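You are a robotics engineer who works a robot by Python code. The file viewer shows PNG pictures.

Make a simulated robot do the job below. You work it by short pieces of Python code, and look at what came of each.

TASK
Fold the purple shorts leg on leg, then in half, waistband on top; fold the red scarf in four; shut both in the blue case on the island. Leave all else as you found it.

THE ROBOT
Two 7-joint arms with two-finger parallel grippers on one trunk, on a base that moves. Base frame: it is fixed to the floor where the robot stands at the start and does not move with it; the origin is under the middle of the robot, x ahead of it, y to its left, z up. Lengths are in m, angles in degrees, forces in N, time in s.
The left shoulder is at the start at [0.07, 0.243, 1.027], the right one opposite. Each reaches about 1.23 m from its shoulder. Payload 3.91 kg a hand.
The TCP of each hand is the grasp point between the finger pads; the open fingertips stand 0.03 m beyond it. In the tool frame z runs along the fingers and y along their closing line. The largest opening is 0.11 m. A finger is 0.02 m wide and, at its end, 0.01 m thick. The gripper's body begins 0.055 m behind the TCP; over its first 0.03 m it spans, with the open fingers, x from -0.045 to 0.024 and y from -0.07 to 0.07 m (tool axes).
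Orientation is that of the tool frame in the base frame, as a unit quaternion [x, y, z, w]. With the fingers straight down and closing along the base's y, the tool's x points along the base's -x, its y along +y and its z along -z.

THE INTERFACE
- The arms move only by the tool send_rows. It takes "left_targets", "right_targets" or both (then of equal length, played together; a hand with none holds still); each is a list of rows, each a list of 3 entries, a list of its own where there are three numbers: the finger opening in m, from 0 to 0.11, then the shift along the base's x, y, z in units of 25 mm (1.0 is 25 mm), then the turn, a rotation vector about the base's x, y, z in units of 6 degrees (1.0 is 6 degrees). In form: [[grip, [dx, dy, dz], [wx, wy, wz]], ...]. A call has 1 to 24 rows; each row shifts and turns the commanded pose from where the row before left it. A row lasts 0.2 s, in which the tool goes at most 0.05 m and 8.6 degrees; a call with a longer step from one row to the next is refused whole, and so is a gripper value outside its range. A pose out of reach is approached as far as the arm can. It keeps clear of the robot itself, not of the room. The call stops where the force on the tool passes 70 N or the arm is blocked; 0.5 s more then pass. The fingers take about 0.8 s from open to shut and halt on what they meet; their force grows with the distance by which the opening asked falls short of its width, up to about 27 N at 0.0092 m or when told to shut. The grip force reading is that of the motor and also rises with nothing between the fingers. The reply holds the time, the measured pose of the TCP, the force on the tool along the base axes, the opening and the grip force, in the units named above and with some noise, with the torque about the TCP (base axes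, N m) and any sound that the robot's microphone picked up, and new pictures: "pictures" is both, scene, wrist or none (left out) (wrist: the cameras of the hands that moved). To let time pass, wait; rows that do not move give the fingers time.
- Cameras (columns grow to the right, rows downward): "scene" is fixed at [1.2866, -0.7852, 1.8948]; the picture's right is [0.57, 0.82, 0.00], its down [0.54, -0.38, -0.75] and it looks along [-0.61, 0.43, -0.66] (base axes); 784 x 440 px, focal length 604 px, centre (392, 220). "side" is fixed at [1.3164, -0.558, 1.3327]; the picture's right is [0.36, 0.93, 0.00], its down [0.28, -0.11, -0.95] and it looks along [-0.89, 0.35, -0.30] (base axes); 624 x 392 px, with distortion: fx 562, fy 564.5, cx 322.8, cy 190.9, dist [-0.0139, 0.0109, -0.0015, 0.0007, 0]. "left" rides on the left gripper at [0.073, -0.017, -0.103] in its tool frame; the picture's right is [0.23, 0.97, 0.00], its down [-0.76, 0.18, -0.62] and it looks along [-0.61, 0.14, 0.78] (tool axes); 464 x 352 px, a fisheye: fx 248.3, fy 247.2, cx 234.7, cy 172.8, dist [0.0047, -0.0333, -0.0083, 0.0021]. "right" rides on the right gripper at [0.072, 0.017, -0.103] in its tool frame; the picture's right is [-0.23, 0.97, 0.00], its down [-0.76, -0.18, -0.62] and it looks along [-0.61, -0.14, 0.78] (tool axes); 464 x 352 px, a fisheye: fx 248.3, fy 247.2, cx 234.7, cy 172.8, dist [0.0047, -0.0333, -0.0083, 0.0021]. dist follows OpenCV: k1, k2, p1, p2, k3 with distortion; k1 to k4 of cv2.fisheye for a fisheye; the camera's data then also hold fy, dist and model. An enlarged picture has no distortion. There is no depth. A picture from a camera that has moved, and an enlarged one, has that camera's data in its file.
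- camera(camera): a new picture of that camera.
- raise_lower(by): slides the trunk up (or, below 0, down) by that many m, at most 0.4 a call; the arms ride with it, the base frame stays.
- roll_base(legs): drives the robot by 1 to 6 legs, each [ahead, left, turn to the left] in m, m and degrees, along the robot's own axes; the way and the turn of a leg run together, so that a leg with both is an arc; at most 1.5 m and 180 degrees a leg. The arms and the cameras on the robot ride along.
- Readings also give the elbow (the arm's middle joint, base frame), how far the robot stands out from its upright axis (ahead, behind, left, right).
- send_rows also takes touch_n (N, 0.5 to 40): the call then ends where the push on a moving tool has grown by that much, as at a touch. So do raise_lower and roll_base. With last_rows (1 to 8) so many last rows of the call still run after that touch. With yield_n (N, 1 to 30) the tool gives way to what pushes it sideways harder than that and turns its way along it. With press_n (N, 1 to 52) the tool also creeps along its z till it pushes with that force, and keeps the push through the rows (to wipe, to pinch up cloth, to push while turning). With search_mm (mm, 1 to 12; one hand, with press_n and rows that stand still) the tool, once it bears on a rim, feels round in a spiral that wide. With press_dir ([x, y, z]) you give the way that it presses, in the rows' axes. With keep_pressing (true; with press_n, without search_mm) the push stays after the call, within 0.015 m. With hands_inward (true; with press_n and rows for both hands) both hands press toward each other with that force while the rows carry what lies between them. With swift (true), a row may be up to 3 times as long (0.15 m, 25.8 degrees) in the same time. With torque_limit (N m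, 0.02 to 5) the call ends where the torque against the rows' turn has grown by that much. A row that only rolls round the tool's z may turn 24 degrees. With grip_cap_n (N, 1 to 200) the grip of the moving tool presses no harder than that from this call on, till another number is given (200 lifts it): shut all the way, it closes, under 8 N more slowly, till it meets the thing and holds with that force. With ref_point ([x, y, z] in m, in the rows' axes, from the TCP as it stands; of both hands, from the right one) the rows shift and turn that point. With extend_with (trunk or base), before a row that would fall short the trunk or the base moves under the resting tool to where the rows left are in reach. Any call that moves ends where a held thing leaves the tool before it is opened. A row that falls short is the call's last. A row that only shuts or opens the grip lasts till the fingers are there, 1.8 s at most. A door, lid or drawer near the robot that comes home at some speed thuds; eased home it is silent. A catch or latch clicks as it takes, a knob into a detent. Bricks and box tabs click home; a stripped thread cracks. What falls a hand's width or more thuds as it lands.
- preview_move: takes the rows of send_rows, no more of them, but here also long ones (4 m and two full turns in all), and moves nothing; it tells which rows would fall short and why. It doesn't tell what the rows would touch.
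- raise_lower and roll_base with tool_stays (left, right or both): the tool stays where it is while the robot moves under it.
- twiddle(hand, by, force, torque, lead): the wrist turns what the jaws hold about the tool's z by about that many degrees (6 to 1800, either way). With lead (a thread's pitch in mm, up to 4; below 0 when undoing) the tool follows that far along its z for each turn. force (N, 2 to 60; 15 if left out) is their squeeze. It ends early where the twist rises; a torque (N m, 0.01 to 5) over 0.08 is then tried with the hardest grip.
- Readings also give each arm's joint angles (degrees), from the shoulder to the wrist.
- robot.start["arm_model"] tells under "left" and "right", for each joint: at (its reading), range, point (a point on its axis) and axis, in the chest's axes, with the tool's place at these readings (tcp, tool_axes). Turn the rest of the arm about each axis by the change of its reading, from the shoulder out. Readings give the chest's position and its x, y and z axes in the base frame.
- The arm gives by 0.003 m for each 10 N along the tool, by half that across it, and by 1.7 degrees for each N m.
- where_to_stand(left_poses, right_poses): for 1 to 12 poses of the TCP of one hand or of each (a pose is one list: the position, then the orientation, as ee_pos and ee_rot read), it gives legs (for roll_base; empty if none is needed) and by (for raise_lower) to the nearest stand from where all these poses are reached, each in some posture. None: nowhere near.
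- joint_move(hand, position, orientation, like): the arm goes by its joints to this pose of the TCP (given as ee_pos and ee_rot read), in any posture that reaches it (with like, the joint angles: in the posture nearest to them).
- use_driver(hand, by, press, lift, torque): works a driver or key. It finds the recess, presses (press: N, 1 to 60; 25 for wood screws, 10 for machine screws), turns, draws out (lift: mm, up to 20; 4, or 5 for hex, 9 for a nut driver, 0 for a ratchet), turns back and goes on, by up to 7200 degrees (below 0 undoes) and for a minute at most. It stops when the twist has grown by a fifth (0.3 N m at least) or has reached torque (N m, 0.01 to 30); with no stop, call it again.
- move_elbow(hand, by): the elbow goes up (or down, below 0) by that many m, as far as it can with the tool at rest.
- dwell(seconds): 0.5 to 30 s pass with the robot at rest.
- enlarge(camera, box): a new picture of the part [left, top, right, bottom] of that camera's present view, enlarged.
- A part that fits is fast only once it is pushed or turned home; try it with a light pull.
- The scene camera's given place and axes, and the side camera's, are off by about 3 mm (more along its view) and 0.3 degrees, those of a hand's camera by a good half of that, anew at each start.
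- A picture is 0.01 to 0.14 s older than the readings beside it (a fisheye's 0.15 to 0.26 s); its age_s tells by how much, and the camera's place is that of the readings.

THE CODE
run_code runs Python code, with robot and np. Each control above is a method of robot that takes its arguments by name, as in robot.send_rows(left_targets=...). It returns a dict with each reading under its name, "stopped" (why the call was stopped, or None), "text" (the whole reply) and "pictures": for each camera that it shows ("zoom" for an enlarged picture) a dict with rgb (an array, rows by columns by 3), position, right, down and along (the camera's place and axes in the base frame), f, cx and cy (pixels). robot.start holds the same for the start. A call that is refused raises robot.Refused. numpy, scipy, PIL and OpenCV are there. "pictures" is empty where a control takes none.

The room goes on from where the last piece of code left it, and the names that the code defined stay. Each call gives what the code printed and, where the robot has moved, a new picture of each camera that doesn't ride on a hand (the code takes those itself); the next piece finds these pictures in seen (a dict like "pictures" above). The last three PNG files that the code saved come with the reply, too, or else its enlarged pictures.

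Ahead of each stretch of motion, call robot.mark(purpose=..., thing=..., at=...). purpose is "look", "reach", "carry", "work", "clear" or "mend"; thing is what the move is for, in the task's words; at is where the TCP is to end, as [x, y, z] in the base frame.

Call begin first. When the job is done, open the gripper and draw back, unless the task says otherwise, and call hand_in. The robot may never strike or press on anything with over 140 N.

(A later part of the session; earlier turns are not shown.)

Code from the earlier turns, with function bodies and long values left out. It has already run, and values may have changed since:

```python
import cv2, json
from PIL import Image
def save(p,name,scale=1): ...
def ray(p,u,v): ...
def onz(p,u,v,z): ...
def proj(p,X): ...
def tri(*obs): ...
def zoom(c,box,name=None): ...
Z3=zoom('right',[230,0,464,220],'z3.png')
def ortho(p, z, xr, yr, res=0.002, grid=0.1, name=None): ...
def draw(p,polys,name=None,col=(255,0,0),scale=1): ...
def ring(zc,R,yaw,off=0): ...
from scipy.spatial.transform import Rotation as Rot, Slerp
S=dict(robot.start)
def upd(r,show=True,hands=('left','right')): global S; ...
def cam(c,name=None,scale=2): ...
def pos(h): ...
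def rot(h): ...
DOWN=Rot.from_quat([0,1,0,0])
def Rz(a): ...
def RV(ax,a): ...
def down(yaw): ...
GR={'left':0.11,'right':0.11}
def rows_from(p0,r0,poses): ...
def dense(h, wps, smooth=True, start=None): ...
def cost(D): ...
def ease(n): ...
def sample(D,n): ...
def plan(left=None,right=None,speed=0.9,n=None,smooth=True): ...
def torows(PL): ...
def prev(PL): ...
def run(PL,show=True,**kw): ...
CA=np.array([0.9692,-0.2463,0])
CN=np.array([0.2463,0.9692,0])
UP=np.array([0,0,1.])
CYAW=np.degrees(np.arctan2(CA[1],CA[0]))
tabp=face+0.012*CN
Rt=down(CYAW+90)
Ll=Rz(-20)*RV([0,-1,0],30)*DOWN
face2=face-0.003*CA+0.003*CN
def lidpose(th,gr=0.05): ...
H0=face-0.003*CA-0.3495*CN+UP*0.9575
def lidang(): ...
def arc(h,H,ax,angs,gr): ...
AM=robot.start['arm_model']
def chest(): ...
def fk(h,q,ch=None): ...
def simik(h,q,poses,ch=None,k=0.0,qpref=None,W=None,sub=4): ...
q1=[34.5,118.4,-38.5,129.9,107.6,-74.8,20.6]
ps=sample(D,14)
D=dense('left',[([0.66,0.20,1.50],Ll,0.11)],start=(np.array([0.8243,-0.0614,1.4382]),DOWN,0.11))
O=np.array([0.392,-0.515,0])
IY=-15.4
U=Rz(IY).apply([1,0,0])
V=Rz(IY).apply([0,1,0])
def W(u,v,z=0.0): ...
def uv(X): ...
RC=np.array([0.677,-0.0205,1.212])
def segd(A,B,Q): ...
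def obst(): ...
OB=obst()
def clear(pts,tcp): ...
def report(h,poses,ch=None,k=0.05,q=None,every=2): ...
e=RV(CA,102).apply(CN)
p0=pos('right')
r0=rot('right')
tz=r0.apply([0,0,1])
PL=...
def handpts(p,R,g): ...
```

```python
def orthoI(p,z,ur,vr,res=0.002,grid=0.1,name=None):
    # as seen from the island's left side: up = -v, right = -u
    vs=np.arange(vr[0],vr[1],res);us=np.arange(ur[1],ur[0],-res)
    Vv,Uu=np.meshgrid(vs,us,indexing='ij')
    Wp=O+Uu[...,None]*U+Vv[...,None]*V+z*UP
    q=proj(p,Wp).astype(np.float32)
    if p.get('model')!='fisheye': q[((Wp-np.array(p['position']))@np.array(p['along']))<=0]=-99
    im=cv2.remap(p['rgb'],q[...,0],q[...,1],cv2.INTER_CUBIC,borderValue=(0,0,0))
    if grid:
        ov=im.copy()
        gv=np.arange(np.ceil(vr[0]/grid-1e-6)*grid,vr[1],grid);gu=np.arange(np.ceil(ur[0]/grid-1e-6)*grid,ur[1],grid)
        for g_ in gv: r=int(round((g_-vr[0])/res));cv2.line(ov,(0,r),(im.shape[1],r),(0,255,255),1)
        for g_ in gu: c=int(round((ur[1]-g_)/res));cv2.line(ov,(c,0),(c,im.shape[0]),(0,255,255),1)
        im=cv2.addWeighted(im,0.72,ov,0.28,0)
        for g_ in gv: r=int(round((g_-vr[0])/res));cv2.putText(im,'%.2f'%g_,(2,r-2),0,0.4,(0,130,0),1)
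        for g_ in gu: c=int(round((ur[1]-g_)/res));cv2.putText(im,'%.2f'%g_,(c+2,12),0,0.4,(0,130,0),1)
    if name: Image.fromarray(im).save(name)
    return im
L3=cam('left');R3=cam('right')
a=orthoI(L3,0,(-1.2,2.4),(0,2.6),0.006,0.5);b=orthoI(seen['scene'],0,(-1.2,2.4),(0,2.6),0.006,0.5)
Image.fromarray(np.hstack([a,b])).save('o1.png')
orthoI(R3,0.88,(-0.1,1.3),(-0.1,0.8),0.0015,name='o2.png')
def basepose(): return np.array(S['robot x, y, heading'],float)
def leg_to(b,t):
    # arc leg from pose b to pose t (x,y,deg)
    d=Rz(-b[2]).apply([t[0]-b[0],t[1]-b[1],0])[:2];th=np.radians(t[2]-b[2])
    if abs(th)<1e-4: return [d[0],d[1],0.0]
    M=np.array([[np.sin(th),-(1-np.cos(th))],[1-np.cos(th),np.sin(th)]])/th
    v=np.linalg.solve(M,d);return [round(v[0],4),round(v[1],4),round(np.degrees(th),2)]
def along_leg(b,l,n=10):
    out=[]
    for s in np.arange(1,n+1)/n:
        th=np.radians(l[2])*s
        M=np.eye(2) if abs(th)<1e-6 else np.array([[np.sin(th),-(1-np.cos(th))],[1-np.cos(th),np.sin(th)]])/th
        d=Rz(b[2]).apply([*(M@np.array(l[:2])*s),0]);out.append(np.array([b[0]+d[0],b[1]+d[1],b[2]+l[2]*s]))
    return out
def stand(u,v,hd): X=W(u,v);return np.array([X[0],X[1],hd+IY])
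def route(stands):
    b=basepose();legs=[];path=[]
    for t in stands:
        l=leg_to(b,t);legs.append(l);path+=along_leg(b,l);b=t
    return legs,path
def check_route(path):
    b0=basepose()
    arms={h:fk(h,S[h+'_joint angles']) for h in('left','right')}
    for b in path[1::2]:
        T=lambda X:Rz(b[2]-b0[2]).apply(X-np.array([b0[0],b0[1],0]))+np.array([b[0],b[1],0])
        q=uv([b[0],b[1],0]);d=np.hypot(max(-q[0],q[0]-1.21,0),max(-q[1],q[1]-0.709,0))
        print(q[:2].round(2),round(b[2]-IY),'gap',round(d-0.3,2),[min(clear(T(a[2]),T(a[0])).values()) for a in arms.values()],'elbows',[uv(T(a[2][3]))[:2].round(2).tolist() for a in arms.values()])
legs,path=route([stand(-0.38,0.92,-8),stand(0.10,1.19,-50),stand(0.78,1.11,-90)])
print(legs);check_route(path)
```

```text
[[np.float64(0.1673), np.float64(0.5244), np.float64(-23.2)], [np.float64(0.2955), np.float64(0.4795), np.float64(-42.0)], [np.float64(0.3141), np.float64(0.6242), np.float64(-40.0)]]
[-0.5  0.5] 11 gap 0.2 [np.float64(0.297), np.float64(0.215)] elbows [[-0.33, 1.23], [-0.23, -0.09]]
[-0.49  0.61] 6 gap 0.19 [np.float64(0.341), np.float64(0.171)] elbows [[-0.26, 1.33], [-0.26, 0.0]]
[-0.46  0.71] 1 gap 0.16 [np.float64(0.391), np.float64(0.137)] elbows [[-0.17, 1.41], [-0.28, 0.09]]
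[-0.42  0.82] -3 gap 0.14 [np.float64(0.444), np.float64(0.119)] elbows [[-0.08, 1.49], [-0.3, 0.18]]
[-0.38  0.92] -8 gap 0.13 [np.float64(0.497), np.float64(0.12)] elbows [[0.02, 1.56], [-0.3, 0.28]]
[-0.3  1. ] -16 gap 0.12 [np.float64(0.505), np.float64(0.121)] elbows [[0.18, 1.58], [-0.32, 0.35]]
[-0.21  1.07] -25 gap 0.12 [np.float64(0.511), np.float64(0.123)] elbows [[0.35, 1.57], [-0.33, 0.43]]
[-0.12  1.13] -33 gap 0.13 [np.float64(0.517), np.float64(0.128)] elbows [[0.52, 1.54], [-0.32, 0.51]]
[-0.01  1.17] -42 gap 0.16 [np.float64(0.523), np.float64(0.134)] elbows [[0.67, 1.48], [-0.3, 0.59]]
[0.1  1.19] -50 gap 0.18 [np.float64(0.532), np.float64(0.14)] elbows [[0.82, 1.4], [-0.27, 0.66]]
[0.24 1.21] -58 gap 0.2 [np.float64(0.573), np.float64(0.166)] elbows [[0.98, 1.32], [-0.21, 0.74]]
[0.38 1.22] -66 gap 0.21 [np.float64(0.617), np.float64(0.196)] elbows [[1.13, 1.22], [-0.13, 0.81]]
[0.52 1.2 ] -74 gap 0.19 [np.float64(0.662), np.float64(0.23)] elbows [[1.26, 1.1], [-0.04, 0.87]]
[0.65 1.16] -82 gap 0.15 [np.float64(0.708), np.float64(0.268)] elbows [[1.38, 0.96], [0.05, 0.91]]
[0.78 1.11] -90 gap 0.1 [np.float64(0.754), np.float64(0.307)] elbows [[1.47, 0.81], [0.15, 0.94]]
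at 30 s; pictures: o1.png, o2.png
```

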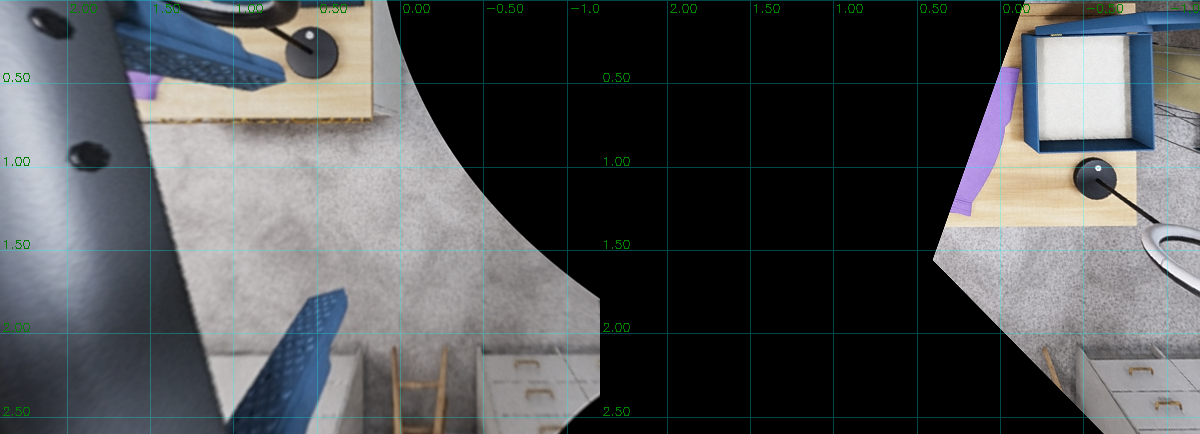

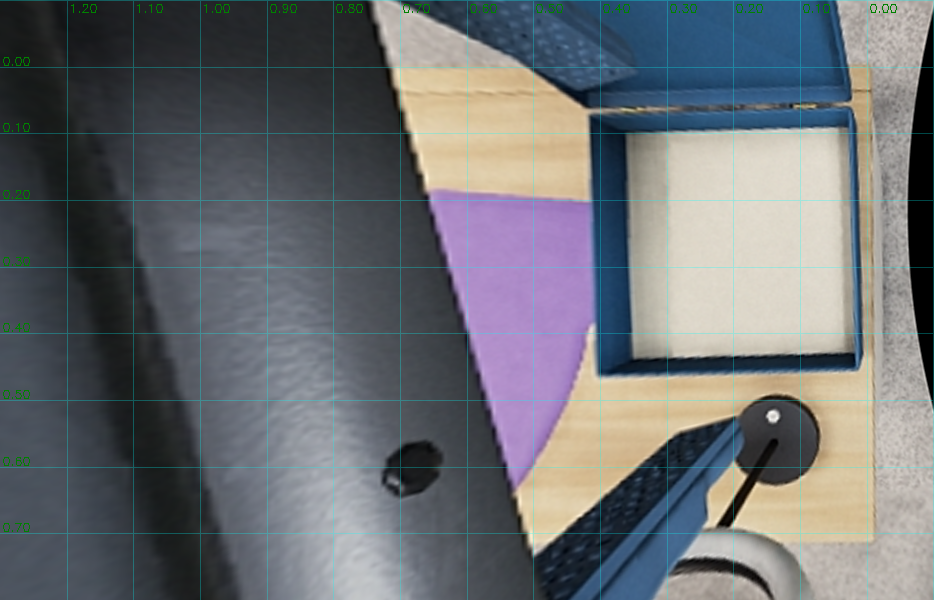

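```python
legs,path=route([stand(-0.40,0.94,-10),stand(0.08,1.22,-54),stand(0.74,1.12,-100)])
legs=[[float(x) for x in l] for l in legs];print(legs)
b=path[-1];hp=Rz(b[2]).apply([0.52,0.24,1.42])+[b[0],b[1],0]
robot.mark(purpose='reach',thing='purple shorts',at=list(hp))
r=upd(robot.roll_base(legs=legs));print(r['robot x, y, heading'],b,r['stands out'])
L4=cam('left','z1.png');R4=cam('right','z2.png')
a=orthoI(L4,0.88,(-0.1,1.3),(-0.1,0.8),0.0015);b=orthoI(R4,0.88,(-0.1,1.3),(-0.1,0.8),0.0015)
Image.fromarray(np.vstack([a,b])).save('o1.png')
```

```text
[[0.1391, 0.549, -25.2], [0.2652, 0.5041, -44.0], [0.2526, 0.6376, -46.0]]
t 40.9 stopped: None
  left [1.4415, -0.1896, 1.4198] [0.846, 0.534, -0.001, 0.0] F [-0.1, -0.2, -0.4] w 0.11 g 0.1 elb [1.932, -0.186, 1.493] q [133.3, 57.9, -96.9, 124.3, -54.4, 101.3, -111.4]
  right [0.9978, 0.0419, 1.4191] [0.844, 0.537, 0.002, -0.003] F [0.2, 0.1, 0.0] w 0.1099 g 0.0 elb [0.8041, 0.507, 1.639] q [-10.0, 131.0, 39.4, 126.1, 136.3, -84.1, 51.5]
[1.4453, 0.3811, -115.4] [   1.40287909    0.36830864 -115.4       ] [0.58, 0.27, 0.76, 0.73]
at 41 s; pictures: scene, side, z1.png, z2.png, o1.png
```

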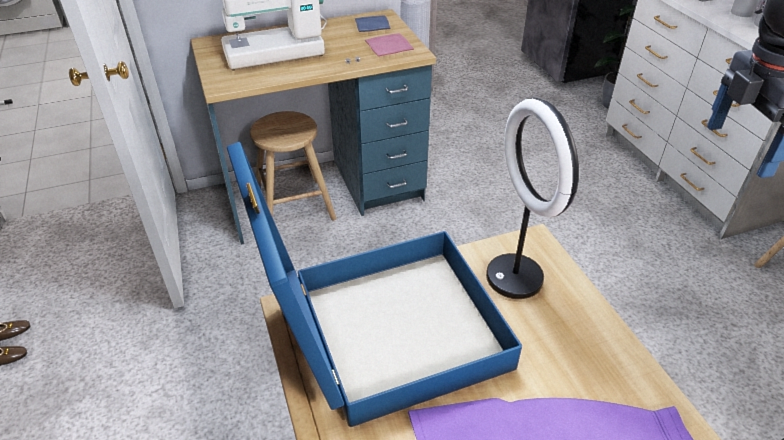

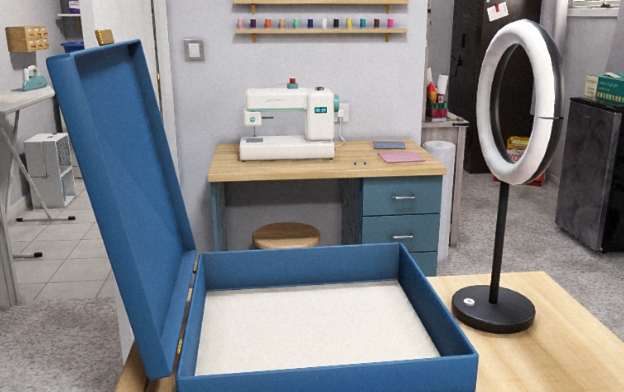

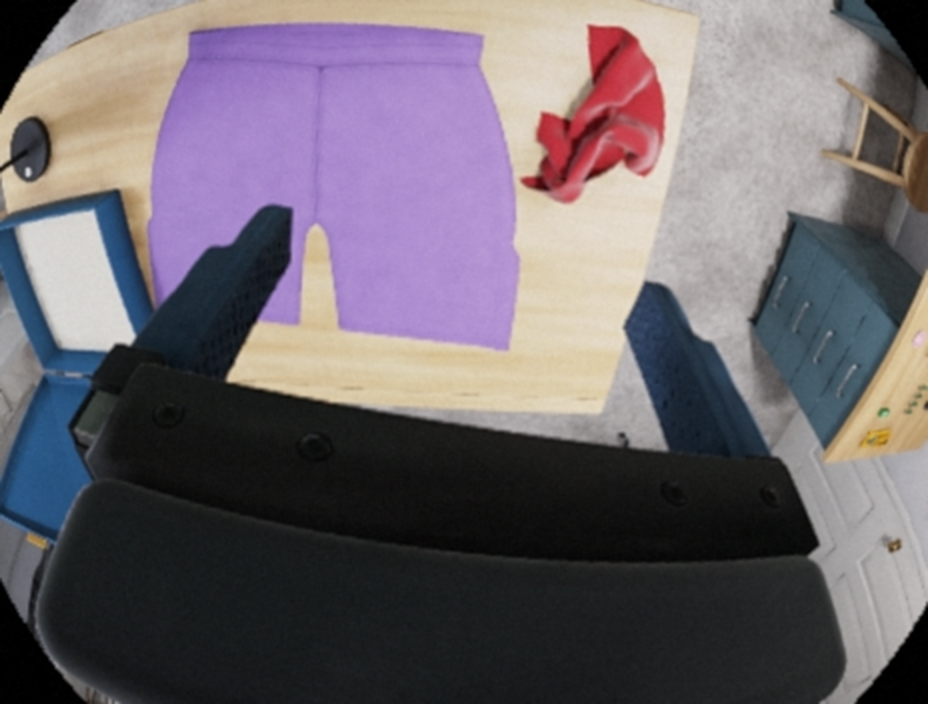

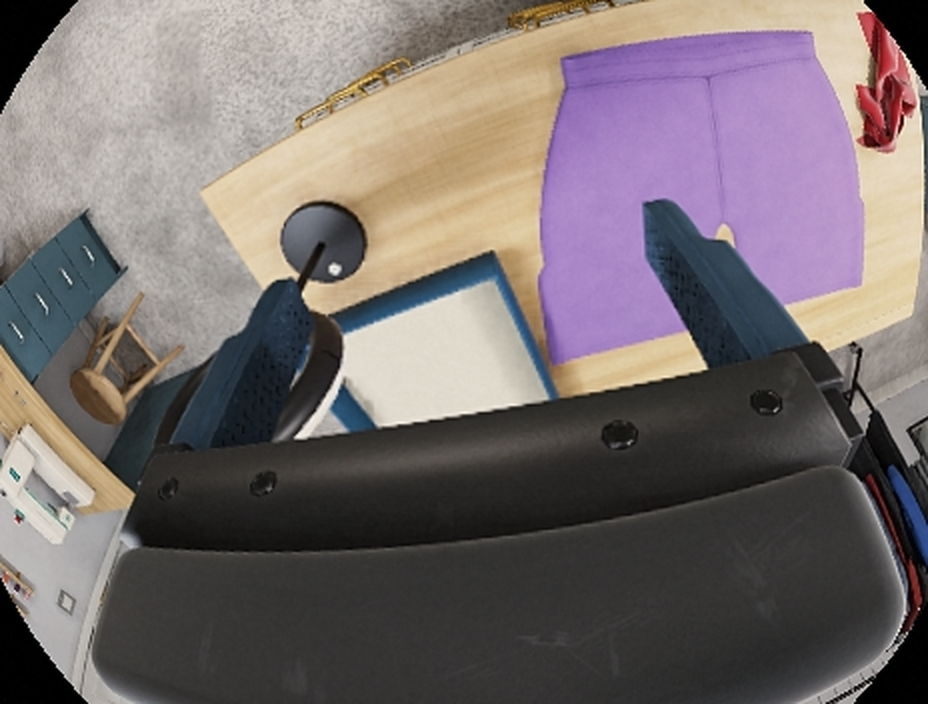

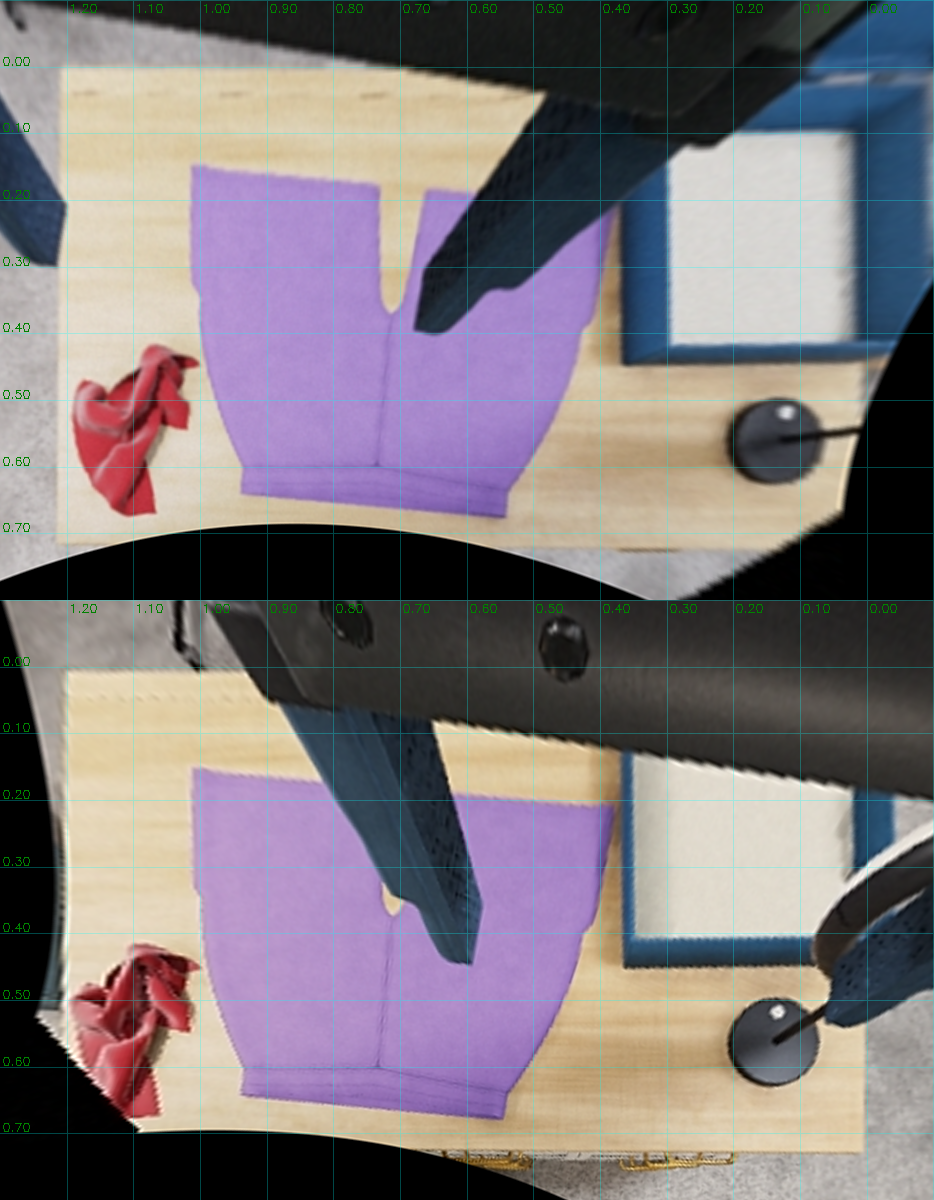

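```python
def hires(c,z,ur,vr,res=0.001,nt=(2,2),grid=0.05,name=None,p=None):
    p=p or cam(c);H,Wd=p['rgb'].shape[:2]
    base=orthoI(p,z,ur,vr,res,0)
    vs=np.arange(vr[0],vr[1],res);us=np.arange(ur[1],ur[0],-res)
    Vv,Uu=np.meshgrid(vs,us,indexing='ij');Wp=O+Uu[...,None]*U+Vv[...,None]*V+z*UP
    q=proj(p,Wp);out=base.copy();zs=[]
    rb=np.linspace(0,len(vs),nt[1]+1).astype(int);cb=np.linspace(0,len(us),nt[0]+1).astype(int)
    for i in range(nt[1]):
        for j in range(nt[0]):
            sl=(slice(rb[i],rb[i+1]),slice(cb[j],cb[j+1]));qq=q[sl].reshape(-1,2)
            qq=qq[(np.abs(qq)<2000).all(1)]
            if not len(qq): continue
            b=[max(0,int(qq[:,0].min())-2),max(0,int(qq[:,1].min())-2),min(Wd,int(qq[:,0].max())+3),min(H,int(qq[:,1].max())+3)]
            if b[2]-b[0]<10 or b[3]-b[1]<10: continue
            try: zp=zoom(c,b)
            except robot.Refused as e: print(e);continue
            zs.append(zp)
            zq=proj(zp,Wp[sl]).astype(np.float32);h_,w_=zp['rgb'].shape[:2]
            ok=(zq[...,0]>0)&(zq[...,0]<w_-1)&(zq[...,1]>0)&(zq[...,1]<h_-1)
            im=cv2.remap(zp['rgb'],zq[...,0],zq[...,1],cv2.INTER_CUBIC)
            out[sl][ok]=im[ok]
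    raw=out.copy()
    if grid:
        ov=out.copy()
        gv=np.arange(np.ceil(vr[0]/grid-1e-6)*grid,vr[1],grid);gu=np.arange(np.ceil(ur[0]/grid-1e-6)*grid,ur[1],grid)
        for g_ in gv: r=int(round((g_-vr[0])/res));cv2.line(ov,(0,r),(out.shape[1],r),(0,255,255),1)
        for g_ in gu: c_=int(round((ur[1]-g_)/res));cv2.line(ov,(c_,0),(c_,out.shape[0]),(0,255,255),1)
        out=cv2.addWeighted(out,0.8,ov,0.2,0)
        for g_ in gv: r=int(round((g_-vr[0])/res));cv2.putText(out,'%.2f'%g_,(2,r-2),0,0.4,(0,110,0),1)
        for g_ in gu: c_=int(round((ur[1]-g_)/res));cv2.putText(out,'%.2f'%g_,(c_+2,12),0,0.4,(0,110,0),1)
    if name: Image.fromarray(out).save(name)
    return raw,zs
A,_=hires('left',0.883,(0.3,1.25),(0.1,0.75),0.001,(3,2),name='o1.png')
B,_=hires('right',0.883,(0.3,1.25),(0.1,0.75),0.001,(3,2),name='o2.png')
SC0=zoom('left',[252,0,345,110],'z1.png')
```

```text
at 41 s; pictures: o1.png, o2.png, z1.png
```

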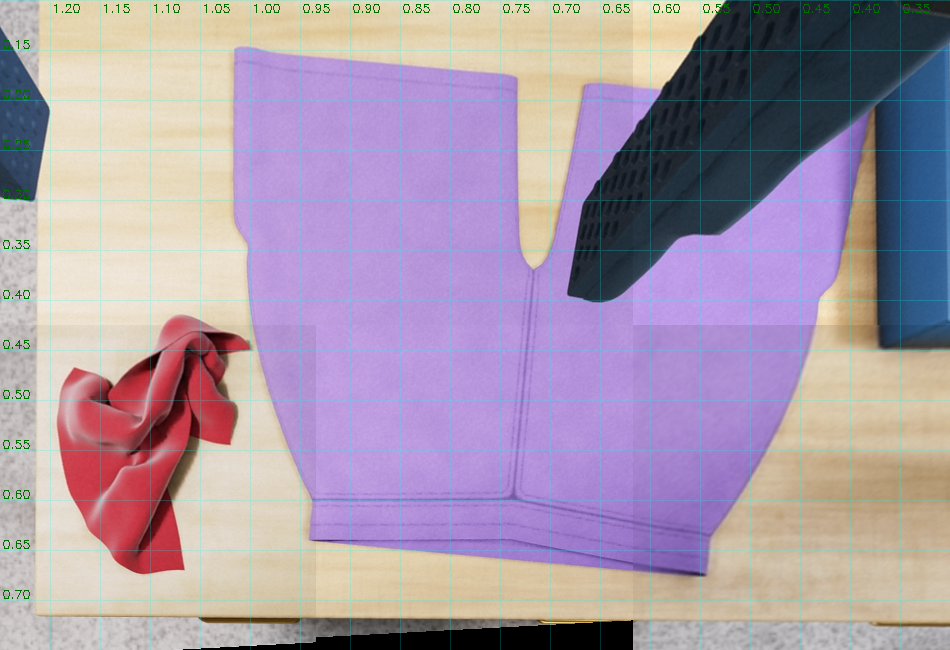

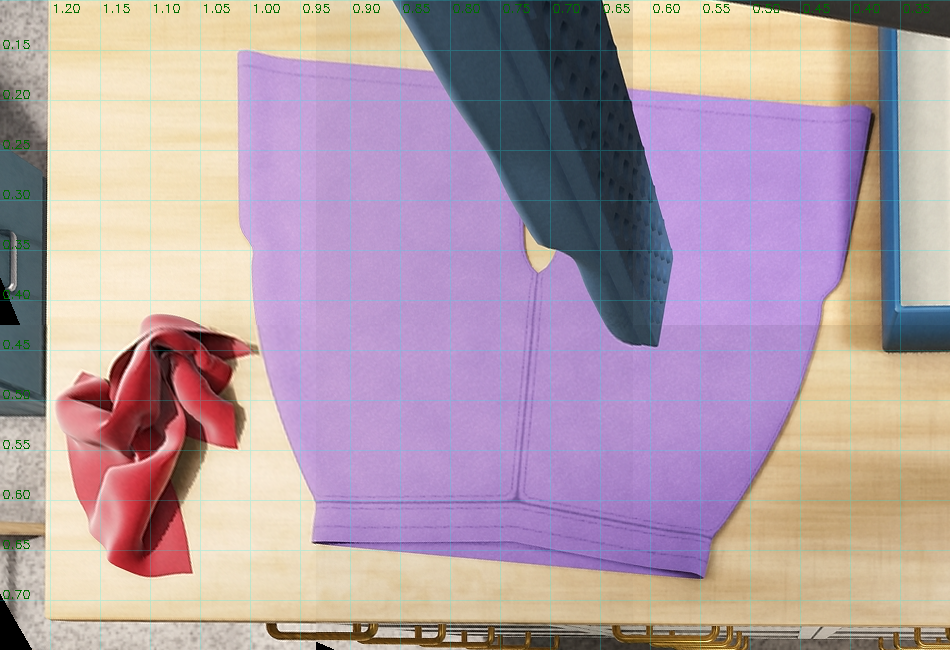

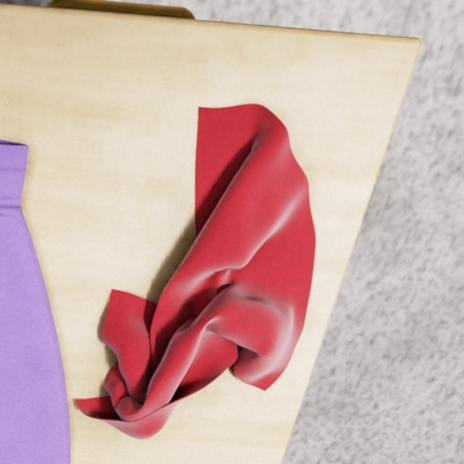

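```python
C0=W(0.7415,0.6585);SY=IY-5.3
XS=Rz(SY).apply([1,0,0]);YS=Rz(SY).apply([0,1,0])
def SH(x,y,z): return C0+x*XS+y*YS+z*UP
Rs=down(SY-90)
ZT0=0.912
PL=plan(left=[(SH(-0.20,-0.40,1.12),Rs,0.06),(SH(-0.278,-0.461,0.99),Rs,0.045)],right=[(SH(-0.17,-0.01,1.10),Rs,0.06),(SH(-0.1625,-0.022,0.97),Rs,0.045)])
prev(PL);ol=report('left',PL['left'],every=4);orr=report('right',PL['right'],every=4)
def foldpath(x0,y,angs,hf=0.8,zend=0.012,lean=20):
    out=[]
    for a in angs:
        t=np.radians(a);s=a/180
        R=RV(YS,lean*np.clip((s-0.35)/0.55,0,1))*Rs
        tip=SH(x0*np.cos(t),y,ZT0-0.03+hf*abs(x0)*np.sin(t)+zend*s)
        out.append((tip-R.apply([0,0,0.03]),R,0.0))
    return out
an=np.arange(0,181,9)
report('left',foldpath(-0.26,-0.461,an),q=ol[-1][0],every=4);report('right',foldpath(-0.142,-0.022,an),q=orr[-1][0],every=4);
```

```text
n 19 every row is in reach
0 [ 129.   56.  -94.  123.  -56.  101. -110.] elb [1.39 0.7  1.48] err 0.0 0.0 {'ring': np.float64(0.638), 'lid': np.float64(0.747)}
4 [ 112.   43.  -89.  115.  -69.   98. -106.] elb [1.28 0.59 1.43] err 0.0 0.0 {'ring': np.float64(0.504), 'lid': np.float64(0.59)}
8 [ 101.   30.  -88.  100.  -79.   96. -106.] elb [1.16 0.52 1.37] err 0.0 0.0 {'ring': np.float64(0.386), 'lid': np.float64(0.429)}
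12 [  95.   15.  -91.   78.  -85.   92. -113.] elb [1.02 0.49 1.33] err 0.0 0.0 {'ring': np.float64(0.313), 'lid': np.float64(0.269)}
16 [  89.   -1.  -95.   51.  -88.   85. -123.] elb [0.87 0.51 1.26] err 0.0 0.0 {'ring': np.float64(0.295), 'lid': np.float64(0.136)}
18 [  86.   -7.  -96.   40.  -88.   83. -128.] elb [0.82 0.53 1.24] err 0.0 0.0 {'ring': np.float64(0.294), 'lid': np.float64(0.102)}
0 [-11. 132.  38. 126. 136. -82.  51.] elb [0.13 1.09 1.64] err 0.0 0.0 {'ring': np.float64(0.254), 'lid': np.float64(0.642)}
4 [-16. 138.  34. 132. 132. -68.  53.] elb [0.17 1.04 1.67] err 0.0 0.0 {'ring': np.float64(0.231), 'lid': np.float64(0.618)}
8 [-27. 144.  35. 136. 124. -56.  62.] elb [0.19 0.94 1.67] err 0.0 0.0 {'ring': np.float64(0.234), 'lid': np.float64(0.597)}
12 [-46. 144.  45. 137. 106. -56.  77.] elb [0.18 0.83 1.57] err 0.0 0.0 {'ring': np.float64(0.218), 'lid': np.float64(0.579)}
16 [-62. 144.  47. 135.  89. -57.  85.] elb [0.17 0.76 1.47] err 0.004 0.0 {'ring': np.float64(0.142), 'lid': np.float64(0.551)}
18 [-62. 144.  44. 134.  87. -54.  85.] elb [0.17 0.76 1.47] err 0.024 0.2 {'ring': np.float64(0.136), 'lid': np.float64(0.544)}
0 [  82.   -6.  -98.   39.  -90.   79. -129.] elb [0.83 0.53 1.2 ] err 0.0 0.0 {'ring': np.float64(0.314), 'lid': np.float64(0.093)}
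4 [  90.    2.  -96.   52.  -86.   85. -126.] elb [0.9  0.5  1.27] err 0.0 0.0 {'ring': np.float64(0.337), 'lid': np.float64(0.139)}
8 [  94.   17.  -94.   66.  -84.   87. -126.] elb [1.04 0.49 1.31] err 0.0 0.0 {'ring': np.float64(0.436), 'lid': np.float64(0.241)}
12 [  92.   33.  -90.   76.  -83.   85. -133.] elb [1.19 0.52 1.29] err 0.0 0.0 {'ring': np.float64(0.582), 'lid': np.float64(0.39)}
16 [  84.   44.  -85.   77.  -82.   80. -144.] elb [1.28 0.57 1.23] err 0.0 0.0 {'ring': np.float64(0.716), 'lid': np.float64(0.519)}
20 [  74.   46.  -82.   73.  -82.   73. -152.] elb [1.3  0.59 1.17] err 0.0 0.0 {'ring': np.float64(0.788), 'lid': np.float64(0.568)}
0 [-62. 144.  40. 135.  84. -51.  86.] elb [0.17 0.76 1.47] err 0.074 0.6 {'ring': np.float64(0.131), 'lid': np.float64(0.543)}
4 [-62. 144.  48. 135.  90. -57.  86.] elb [0.17 0.76 1.47] err 0.056 0.5 {'ring': np.float64(0.145), 'lid': np.float64(0.558)}
8 [-62. 144.  58. 136.  96. -65.  87.] elb [0.17 0.76 1.48] err 0.101 1.0 {'ring': np.float64(0.162), 'lid': np.float64(0.582)}
12 [-62. 144.  63. 136.  99. -74.  88.] elb [0.17 0.76 1.48] err 0.202 2.1 {'ring': np.float64(0.172), 'lid': np.float64(0.597)}
16 [-62. 144.  62. 137.  98. -80.  89.] elb [0.17 0.76 1.48] err 0.306 3.3 {'ring': np.float64(0.173), 'lid': np.float64(0.6)}
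20 [-62. 144.  59. 138.  95. -80.  89.] elb [0.17 0.76 1.48] err 0.368 4.0 {'ring': np.float64(0.168), 'lid': np.float64(0.594)}
at 41 s; pictures: scene, side
```

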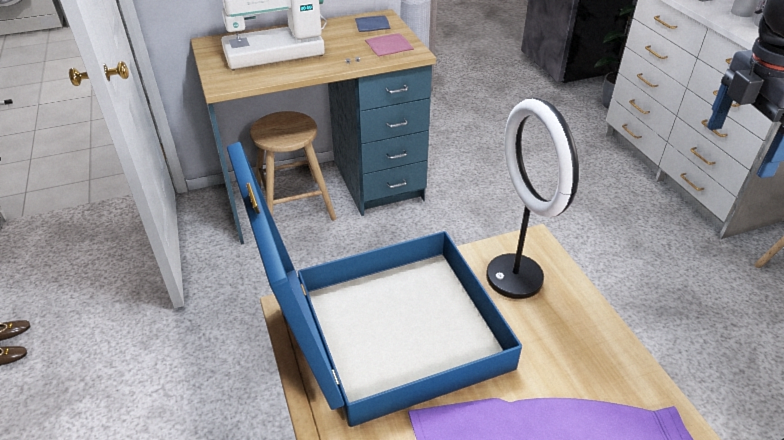

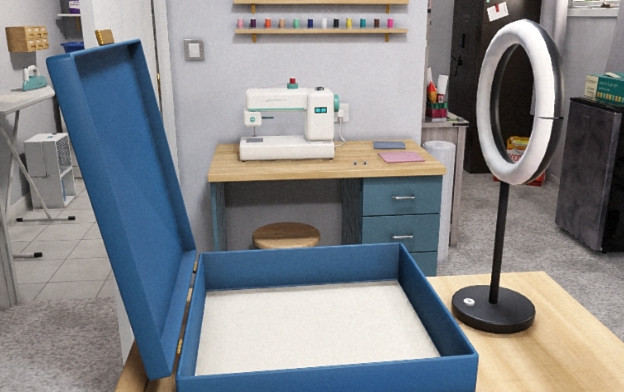

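```python
def ik(h,p,R,q0,ch=None,it=60):
    q=np.array(q0,float);lo,hi=np.array(AM[h]['range']).T
    for _ in range(it):
        pp,RR,pts,ax=fk(h,q,ch);e=np.concatenate([np.array(p)-pp,(R*RR.inv()).as_rotvec()])
        if np.linalg.norm(e)<2e-4: return q,pts
        J=np.vstack([np.cross(ax,pp-pts).T,ax.T]);dq=np.degrees(J.T@np.linalg.solve(J@J.T+1e-3*np.eye(6),e))
        dq*=min(1,25/np.abs(dq).max());q=np.clip(q+dq,lo,hi)
    return None,None
def postures(h,p,R,ch=None,n=60,seed=0):
    rg=np.random.default_rng(seed);lo,hi=np.array(AM[h]['range']).T;out=[]
    for _ in range(n):
        q,pts=ik(h,p,R,lo+(hi-lo)*rg.uniform(0.1,0.9,7),ch)
        if q is not None: out.append((q,pts,min((q-lo).min(),(hi-q).min())))
    return out
for q,pts,m in sorted(postures('right',*PL['right'][-1][:2]),key=lambda t:(t[0][5]>0,t[1][3][2])):
    if m>8: print(q.round(0),uv(pts[3]).round(2),round(m))
fl=foldpath(-0.26,-0.461,np.arange(0,181,15));fr=foldpath(-0.142,-0.022,np.arange(0,181,15))
prev({'left':PL['left'][1::2]+[PL['left'][-1]]+fl,'right':PL['right'][1::2]+[PL['right'][-1]]+fr})
for k in(0.1,0.2):
    print('k',k);o=report('right',PL['right']+fr,k=k,every=4)
```

```text
[  59.   45.  -73.  133.   71. -100.   78.] [0.12 0.83 1.08] 11
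[ 74.  47. -89. 133.  75. -90.  82.] [0.1  0.8  1.17] 11
[ 84.  46. -99. 133.  77. -83.  83.] [0.1  0.79 1.23] 11
[  92.   45. -108.  133.   79.  -77.   85.] [0.11 0.78 1.28] 11
[  93.   45. -110.  133.   80.  -76.   85.] [0.11 0.78 1.29] 11
[  59.   45.  -73.  133. -109.  100. -102.] [0.12 0.83 1.08] 11
[  93.   45. -110.  133. -100.   76.  -95.] [0.11 0.78 1.29] 11
n 23 right hand would fall short: row 11, 12, 13, 14, 15, 16, 17, 18, 19, 20, 21, 22, 23 (row 11: joint 1, 2 at its end (1 is at the shoulder); short by 0.051 m and 0.0 degrees; another posture of the arm reaches the last pose; with extend_with the robot looks for a place from which the rows are in reach)
k 0.1
0 [-10. 132.  37. 126. 136. -81.  50.] elb [0.14 1.09 1.65] err 0.0 0.0 {'ring': np.float64(0.254), 'lid': np.float64(0.642)}
4 [-15. 139.  32. 132. 134. -66.  52.] elb [0.18 1.04 1.68] err 0.0 0.0 {'ring': np.float64(0.231), 'lid': np.float64(0.618)}
8 [-26. 144.  35. 136. 124. -55.  61.] elb [0.2  0.95 1.67] err 0.0 0.0 {'ring': np.float64(0.234), 'lid': np.float64(0.597)}
12 [-46. 144.  44. 137. 106. -55.  77.] elb [0.18 0.83 1.58] err 0.0 0.0 {'ring': np.float64(0.219), 'lid': np.float64(0.579)}
16 [-63. 144.  48. 135.  89. -57.  86.] elb [0.17 0.76 1.47] err 0.0 0.0 {'ring': np.float64(0.14), 'lid': np.float64(0.551)}
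20 [-63. 144.  43. 135.  86. -53.  86.] elb [0.17 0.76 1.46] err 0.056 0.5 {'ring': np.float64(0.133), 'lid': np.float64(0.546)}
24 [-63. 144.  59. 135.  96. -66.  87.] elb [0.17 0.76 1.47] err 0.105 1.0 {'ring': np.float64(0.16), 'lid': np.float64(0.583)}
28 [-63. 144.  63. 137.  98. -79.  89.] elb [0.17 0.76 1.47] err 0.278 3.0 {'ring': np.float64(0.17), 'lid': np.float64(0.599)}
31 [-63. 144.  59. 137.  95. -81.  90.] elb [0.17 0.76 1.47] err 0.364 3.9 {'ring': np.float64(0.164), 'lid': np.float64(0.592)}
k 0.2
0 [ -9. 134.  35. 126. 137. -80.  49.] elb [0.15 1.1  1.66] err 0.0 0.0 {'ring': np.float64(0.254), 'lid': np.float64(0.642)}
4 [-13. 141.  31. 132. 135. -65.  51.] elb [0.19 1.05 1.69] err 0.0 0.0 {'ring': np.float64(0.231), 'lid': np.float64(0.618)}
8 [-27. 144.  35. 136. 124. -56.  62.] elb [0.2  0.95 1.67] err 0.0 0.0 {'ring': np.float64(0.234), 'lid': np.float64(0.597)}
12 [-46. 144.  44. 137. 106. -55.  77.] elb [0.18 0.83 1.58] err 0.0 0.0 {'ring': np.float64(0.219), 'lid': np.float64(0.579)}
16 [-63. 144.  48. 135.  89. -57.  86.] elb [0.17 0.76 1.47] err 0.0 0.0 {'ring': np.float64(0.14), 'lid': np.float64(0.551)}
20 [-63. 144.  43. 135.  86. -53.  86.] elb [0.17 0.76 1.46] err 0.056 0.5 {'ring': np.float64(0.133), 'lid': np.float64(0.546)}
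24 [-63. 144.  59. 135.  96. -66.  87.] elb [0.17 0.76 1.47] err 0.105 1.0 {'ring': np.float64(0.16), 'lid': np.float64(0.583)}
28 [-63. 144.  63. 137.  98. -79.  89.] elb [0.17 0.76 1.47] err 0.278 3.0 {'ring': np.float64(0.17), 'lid': np.float64(0.599)}
31 [-63. 144.  59. 137.  95. -81.  90.] elb [0.17 0.76 1.47] err 0.364 3.9 {'ring': np.float64(0.164), 'lid': np.float64(0.592)}
at 41 s; pictures: scene, side
```

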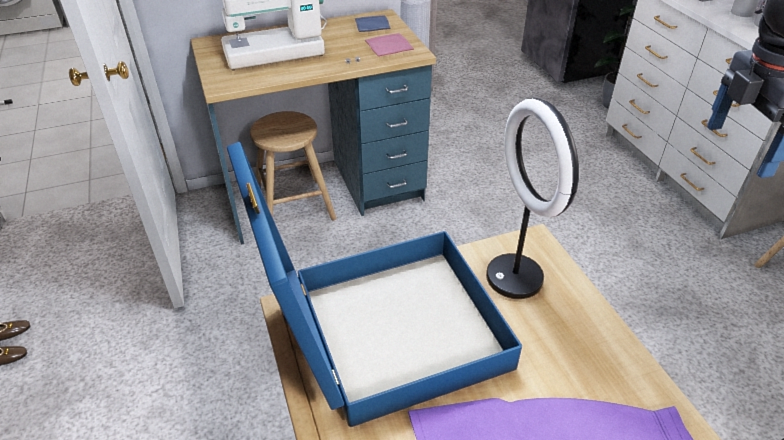

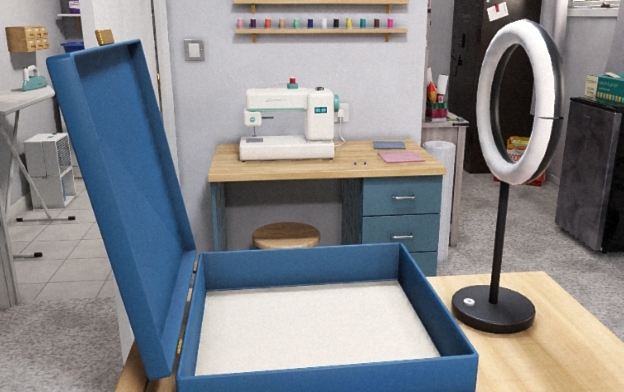

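```python
def jpath(h,q1,q0=None,n=12):
    q0=np.array(S[h+'_joint angles'] if q0 is None else q0,float)
    p0=fk(h,q0)[0];p1=fk(h,q1)[0]
    for s in np.linspace(0,1,n+1):
        q=q0+(np.array(q1)-q0)*s;p,R,pts,_=fk(h,q)
        print(round(s,2),'tcp',uv(p).round(2),'dev',round(segd(p0,p1,p[None]),2),'elb',uv(pts[3]).round(2),'tilt',round(np.degrees(np.arccos(-R.apply([0,0,1])[2]))),clear(pts,p))
tg=SH(-0.1625,-0.022,0.99)
qA,_=ik('right',tg,Rs,[90,46,-105,133,79,-78,85]);print(qA.round(1));jpath('right',qA)
report('right',fr,q=qA,every=2);
```

```text
[  91.    45.8 -104.6  133.8   80.9  -79.3   84. ]
0.0 tcp [0.44 0.7  1.42] dev 0.0 elb [0.13 1.09 1.64] tilt 1 {'ring': np.float64(0.269), 'lid': np.float64(0.655)}
0.08 tcp [0.36 0.72 1.41] dev 0.08 elb [0.09 1.15 1.6 ] tilt 4 {'ring': np.float64(0.215), 'lid': np.float64(0.659)}
0.17 tcp [0.3  0.73 1.37] dev 0.16 elb [0.06 1.2  1.54] tilt 7 {'ring': np.float64(0.174), 'lid': np.float64(0.668)}
0.25 tcp [0.26 0.74 1.32] dev 0.21 elb [0.03 1.22 1.47] tilt 11 {'ring': np.float64(0.143), 'lid': np.float64(0.668)}
0.33 tcp [0.24 0.74 1.27] dev 0.24 elb [0.01 1.22 1.4 ] tilt 15 {'ring': np.float64(0.121), 'lid': np.float64(0.655)}
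0.42 tcp [0.25 0.72 1.21] dev 0.25 elb [-0.    1.2   1.33] tilt 18 {'ring': np.float64(0.103), 'lid': np.float64(0.631)}
0.5 tcp [0.28 0.7  1.16] dev 0.23 elb [-0.01  1.16  1.27] tilt 21 {'ring': np.float64(0.083), 'lid': np.float64(0.599)}
0.58 tcp [0.33 0.68 1.11] dev 0.2 elb [-0.01  1.11  1.23] tilt 22 {'ring': np.float64(0.067), 'lid': np.float64(0.566)}
0.67 tcp [0.39 0.66 1.08] dev 0.15 elb [-0.    1.05  1.2 ] tilt 21 {'ring': np.float64(0.063), 'lid': np.float64(0.536)}
0.75 tcp [0.45 0.65 1.05] dev 0.1 elb [0.02 0.98 1.19] tilt 19 {'ring': np.float64(0.092), 'lid': np.float64(0.52)}
0.83 tcp [0.51 0.64 1.03] dev 0.06 elb [0.04 0.91 1.2 ] tilt 15 {'ring': np.float64(0.114), 'lid': np.float64(0.52)}
0.92 tcp [0.55 0.65 1.01] dev 0.02 elb [0.07 0.84 1.23] tilt 8 {'ring': np.float64(0.119), 'lid': np.float64(0.532)}
1.0 tcp [0.58 0.65 0.99] dev 0.0 elb [0.1  0.78 1.28] tilt 0 {'ring': np.float64(0.111), 'lid': np.float64(0.547)}
0 [  83.   42. -106.  131.   72.  -78.   86.] elb [0.13 0.76 1.22] err 0.0 0.0 {'ring': np.float64(0.104), 'lid': np.float64(0.544)}
2 [ 83.  41. -98. 132.  77. -84.  87.] elb [0.13 0.76 1.22] err 0.0 0.0 {'ring': np.float64(0.1), 'lid': np.float64(0.556)}
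4 [ 82.  35. -92. 131.  81. -89.  91.] elb [0.17 0.72 1.22] err 0.0 0.0 {'ring': np.float64(0.077), 'lid': np.float64(0.568)}
6 [ 82.  24. -90. 126.  83. -97.  97.] elb [0.26 0.65 1.21] err 0.0 0.0 {'ring': np.float64(0.021), 'lid': np.float64(0.535)}
8 [  81.   13.  -90.  119.   83. -103.  101.] elb [0.35 0.61 1.19] err 0.0 0.0 {'ring': np.float64(0.044), 'lid': np.float64(0.49)}
10 [  78.    5.  -93.  112.   81. -108.  102.] elb [0.43 0.6  1.16] err 0.0 0.0 {'ring': np.float64(0.112), 'lid': np.float64(0.474)}
12 [  73.    2.  -95.  107.   76. -109.  101.] elb [0.46 0.6  1.12] err 0.0 0.0 {'ring': np.float64(0.149), 'lid': np.float64(0.476)}
at 41 s; pictures: none, as the robot has not moved
```

```python
def chest_at(st,z=None):
    b=basepose();c,A=chest();Rm=Rz(st[2]-b[2]).as_matrix()
    c2=Rm@(c-np.array([b[0],b[1],0]))+np.array([st[0],st[1],0])
    if z: c2[2]=z
    return c2,Rm@A
def lin(a,b,n):
    sl=Slerp([0,1],Rot.concatenate([a[1],b[1]]));return [(a[0]+(b[0]-a[0])*t,sl(t),0) for t in np.arange(1,n+1)/n]
def tipose(tip,R,g=0): return (np.array(tip)-R.apply([0,0,0.03]),R,g)
R2f=down(SY)
def fold2(x,angs,y0=-0.055,ym=-0.2415,hf=0.8,lean=20):
    out=[]
    for a in angs:
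        t=np.radians(a);s=a/180;R=RV(XS,lean*np.clip((s-0.35)/0.55,0,1))*R2f
        out.append(tipose(SH(x,ym+(y0-ym)*np.cos(t),0.885+hf*(y0-ym)*np.sin(t)+0.015*s),R))
    return out
an=np.arange(0,181,15)
def task(h):
    if h=='left':
        a=foldpath(-0.26,-0.461,an);b=fold2(0.17,an);c=tipose(SH(0.25,-0.26,0.89),R2f)
    else:
        a=foldpath(-0.142,-0.022,an);b=fold2(0.03,an);c=tipose(SH(0.035,-0.26,0.89),R2f)
    return a+lin(a[-1],b[0],12)+b+lin(b[-1],c,6)
def evalst(st,z,k=0.03):
    ch=chest_at(st,z);res=[]
    for h,q0 in(('left',[86,0,-96,50,-88,83,-128]),('right',[90,40,-100,125,79,-78,85])):
        T=task(h);q,_=ik(h,T[0][0],T[0][1],q0,ch)
        if q is None: res.append((h,'no'));continue
        o=simik(h,q,T,ch,k,sub=2);lo,hi=np.array(AM[h]['range']).T
        m=np.array([np.minimum(x[0]-lo,hi-x[0]) for x in o])
        res.append((h,'err',round(max(x[3] for x in o),3),'clr',float(min(min(clear(x[1],x[2]).values()) for x in o)),'marg',m.min(0).round().astype(int).tolist()))
    return res
for s_,z in[((0.78,1.12,-100),1.40),((0.88,1.11,-115),1.277),((0.88,1.11,-115),1.36),((0.90,1.13,-120),1.277),((0.92,1.10,-115),1.277),((0.86,1.12,-125),1.30),((0.88,1.10,-108),1.30)]:
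    print(s_,z,evalst(stand(*s_),z))
```

```text
(0.78, 1.12, -100) 1.4 [('left', 'err', np.float64(0.0), 'clr', 0.093, 'marg', [82, 14, 46, 14, 41, 19, 17]), ('right', 'err', np.float64(0.0), 'clr', 0.014, 'marg', [95, 21, 35, 14, 81, 10, 70])]
(0.88, 1.11, -115) 1.277 [('left', 'err', np.float64(0.0), 'clr', 0.093, 'marg', [76, 30, 49, 3, 50, 12, 33]), ('right', 'err', np.float64(0.0), 'clr', 0.093, 'marg', [84, 10, 42, 14, 75, 10, 76])]
(0.88, 1.11, -115) 1.36 [('left', 'err', np.float64(0.0), 'clr', 0.093, 'marg', [80, 28, 48, 7, 42, 17, 30]), ('right', 'err', np.float64(0.0), 'clr', 0.103, 'marg', [91, 6, 38, 17, 79, 10, 79])]
(0.9, 1.13, -120) 1.277 [('left', 'err', np.float64(0.0), 'clr', 0.093, 'marg', [76, 34, 49, 4, 51, 12, 32]), ('right', 'err', np.float64(0.101), 'clr', 0.139, 'marg', [84, 4, 42, 19, 76, 4, 81])]
(0.92, 1.1, -115) 1.277 [('left', 'err', np.float64(0.0), 'clr', 0.093, 'marg', [76, 25, 49, 4, 50, 13, 37]), ('right', 'err', np.float64(0.0), 'clr', 0.107, 'marg', [84, 15, 41, 13, 75, 10, 76])]
(0.86, 1.12, -125) 1.3 [('left', 'err', np.float64(0.034), 'clr', 0.093, 'marg', [77, 48, 48, 3, 47, 15, 29]), ('right', 'err', np.float64(0.114), 'clr', 0.133, 'marg', [86, 4, 41, 21, 64, 11, 82])]
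(0.88, 1.1, -108) 1.3 [('left', 'err', np.float64(0.0), 'clr', 0.093, 'marg', [77, 19, 49, 7, 48, 14, 32]), ('right', 'err', np.float64(0.0), 'clr', 0.06, 'marg', [87, 23, 40, 10, 75, 10, 72])]
at 41 s; pictures: none, as the robot has not moved
```

```python
CC=face2-0.1735*CN;print('case centre',uv(CC))
Rl=RV(CN,22)*down(CYAW-90)
print(uv(O+Rl.apply([0,0,1])))
def task4(h):
    n=-0.107 if h=='left' else 0.107
    c=lambda a,z:CC+a*CA+n*CN+z*UP
    K=[tipose(c(0.30,1.24),Rl),tipose(c(-0.06,1.22),Rl),tipose(c(-0.06,1.11),Rl),tipose(c(0.05,1.03),Rl),tipose(c(0.115,0.91),Rl)]
    return [K[0]]+sum([lin(a,b,5) for a,b in zip(K[:-1],K[1:])],[])
def eval4(st,z,k=0.03,qs=None):
    ch=chest_at(st,z);res=[]
    for h,q0 in(('left',[100,30,-90,80,-80,90,-110]),('right',[105,30,-100,100,85,-85,60])):
        T=task4(h);q,_=ik(h,T[0][0],T[0][1],q0,ch)
        if q is None: res.append((h,'no'));continue
        o=simik(h,q,T,ch,k,sub=2);lo,hi=np.array(AM[h]['range']).T
        m=np.array([np.minimum(x[0]-lo,hi-x[0]) for x in o])
        res.append((h,'err',float(round(max(x[3] for x in o),3)),'ring',float(min(clear(x[1],x[2])['ring'] for x in o)),'marg',m.min(0).round().astype(int).tolist(),uv(o[-1][1][3]).round(2).tolist()))
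    return res
for s_,z in[((0.75,1.08,-130),1.36),((0.75,1.08,-130),1.46),((0.80,1.07,-140),1.40),((0.70,1.08,-120),1.40),((0.85,1.06,-150),1.40),((0.78,1.06,-120),1.40),((0.86,1.05,-135),1.40)]:
    print(s_,z,eval4(stand(*s_),z))
print(evalst(stand(0.89,1.11,-115),1.38))
```

```text
case centre [0.187  0.2688 0.    ]
[-0.3745 -0.0075 -0.9272]
(0.75, 1.08, -130) 1.36 [('left', 'err', 0.0, 'ring', 0.273, 'marg', [76, 41, 58, 45, 72, 39, 60], [0.84, 0.34, 1.23]), ('right', 'err', 0.0, 'ring', -0.073, 'marg', [64, 21, 49, 56, 73, 17, 126], [0.16, 0.83, 1.16])]
(0.75, 1.08, -130) 1.46 [('left', 'err', 0.0, 'ring', 0.271, 'marg', [82, 40, 57, 42, 72, 46, 57], [0.82, 0.36, 1.28]), ('right', 'err', 0.0, 'ring', -0.068, 'marg', [70, 21, 44, 56, 78, 21, 124], [0.19, 0.83, 1.21])]
(0.8, 1.07, -140) 1.4 [('left', 'err', 0.0, 'ring', 0.286, 'marg', [78, 51, 59, 47, 70, 43, 64], [0.84, 0.32, 1.26]), ('right', 'err', 0.0, 'ring', -0.058, 'marg', [67, 14, 48, 60, 76, 20, 132], [0.25, 0.86, 1.18])]
(0.7, 1.08, -120) 1.4 [('left', 'err', 0.0, 'ring', 0.26, 'marg', [79, 31, 56, 40, 73, 42, 55], [0.82, 0.38, 1.25]), ('right', 'err', 0.0, 'ring', -0.072, 'marg', [66, 29, 46, 49, 74, 17, 117], [0.1, 0.79, 1.19])]
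(0.85, 1.06, -150) 1.4 [('left', 'err', 0.0, 'ring', 0.294, 'marg', [77, 62, 58, 44, 69, 43, 67], [0.85, 0.29, 1.26]), ('right', 'err', 0.0, 'ring', -0.036, 'marg', [67, 7, 49, 47, 78, 22, 140], [0.33, 0.87, 1.18])]
(0.78, 1.06, -120) 1.4 [('left', 'err', 0.001, 'ring', 0.229, 'marg', [79, 16, 54, 17, 74, 42, 46], [0.82, 0.37, 1.25]), ('right', 'err', 0.0, 'ring', -0.073, 'marg', [66, 37, 45, 46, 75, 18, 121], [0.14, 0.81, 1.19])]
(0.86, 1.05, -135) 1.4 [('left', 'err', 0.0, 'ring', 0.263, 'marg', [78, 33, 57, 28, 72, 43, 56], [0.84, 0.32, 1.25]), ('right', 'err', 0.0, 'ring', -0.053, 'marg', [67, 25, 46, 54, 77, 21, 132], [0.26, 0.86, 1.18])]
[('left', 'err', np.float64(0.0), 'clr', 0.093, 'marg', [81, 25, 48, 9, 40, 18, 30]), ('right', 'err', np.float64(0.0), 'clr', 0.112, 'marg', [92, 6, 37, 17, 80, 10, 80])]
at 41 s; pictures: none, as the robot has not moved
```

```python
legs,path=route([stand(0.895,1.125,-113)]);legs=[[float(x) for x in l] for l in legs];print(legs)
tg=SH(-0.1625,-0.022,0.99)
robot.mark(purpose='reach',thing='purple shorts',at=list(tg))
r=upd(robot.roll_base(legs=legs));print(uv([*r['robot x, y, heading'][:2],0]),r['robot x, y, heading'][2]-IY)
qA,_=ik('right',tg,Rs,[90,46,-100,130,79,-80,85]);print(qA.round(1));jpath('right',qA)
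```

```text
[[-0.0155, 0.1182, -13.0]]
t 42.9 stopped: None
  left [1.4246, -0.2245, 1.4189] [0.9, 0.437, -0.001, 0.0] F [-0.2, 0.1, -0.1] w 0.11 g 0.2 elb [1.902, -0.327, 1.493] q [133.2, 57.9, -96.9, 124.3, -54.4, 101.2, -111.5]
  right [1.0431, 0.0995, 1.4191] [0.898, 0.439, 0.002, -0.004] F [-0.2, -0.2, -0.1] w 0.1099 g 0.1 elb [0.955, 0.598, 1.64] q [-10.1, 131.0, 39.4, 126.0, 136.3, -84.1, 51.4]
[0.8975 1.1302 0.    ] -112.69999999999999
[  89.5   45.1 -102.2  128.9   81.9  -80.2   66.9]
0.0 tcp [0.47 0.77 1.42] dev 0.0 elb [0.25 1.22 1.64] tilt 1 {'ring': np.float64(0.321), 'lid': np.float64(0.722)}
0.08 tcp [0.39 0.8  1.41] dev 0.08 elb [0.23 1.28 1.6 ] tilt 4 {'ring': np.float64(0.286), 'lid': np.float64(0.741)}
0.17 tcp [0.33 0.82 1.38] dev 0.16 elb [0.21 1.33 1.54] tilt 8 {'ring': np.float64(0.265), 'lid': np.float64(0.762)}
0.25 tcp [0.29 0.84 1.33] dev 0.21 elb [0.19 1.36 1.47] tilt 12 {'ring': np.float64(0.249), 'lid': np.float64(0.772)}
0.33 tcp [0.27 0.84 1.27] dev 0.25 elb [0.17 1.37 1.4 ] tilt 16 {'ring': np.float64(0.233), 'lid': np.float64(0.763)}
0.42 tcp [0.27 0.83 1.22] dev 0.26 elb [0.15 1.35 1.33] tilt 19 {'ring': np.float64(0.213), 'lid': np.float64(0.738)}
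0.5 tcp [0.3  0.8  1.16] dev 0.25 elb [0.13 1.32 1.27] tilt 21 {'ring': np.float64(0.185), 'lid': np.float64(0.699)}
0.58 tcp [0.33 0.76 1.12] dev 0.21 elb [0.12 1.27 1.23] tilt 22 {'ring': np.float64(0.156), 'lid': np.float64(0.652)}
0.67 tcp [0.39 0.73 1.08] dev 0.17 elb [0.12 1.2  1.2 ] tilt 22 {'ring': np.float64(0.134), 'lid': np.float64(0.605)}
0.75 tcp [0.44 0.7  1.05] dev 0.12 elb [0.12 1.13 1.19] tilt 20 {'ring': np.float64(0.131), 'lid': np.float64(0.569)}
0.83 tcp [0.5  0.67 1.03] dev 0.07 elb [0.12 1.06 1.2 ] tilt 15 {'ring': np.float64(0.163), 'lid': np.float64(0.549)}
0.92 tcp [0.55 0.66 1.01] dev 0.02 elb [0.14 0.98 1.23] tilt 8 {'ring': np.float64(0.184), 'lid': np.float64(0.543)}
1.0 tcp [0.58 0.65 0.99] dev 0.0 elb [0.16 0.92 1.27] tilt 0 {'ring': np.float64(0.189), 'lid': np.float64(0.547)}
at 43 s; pictures: scene, side
```

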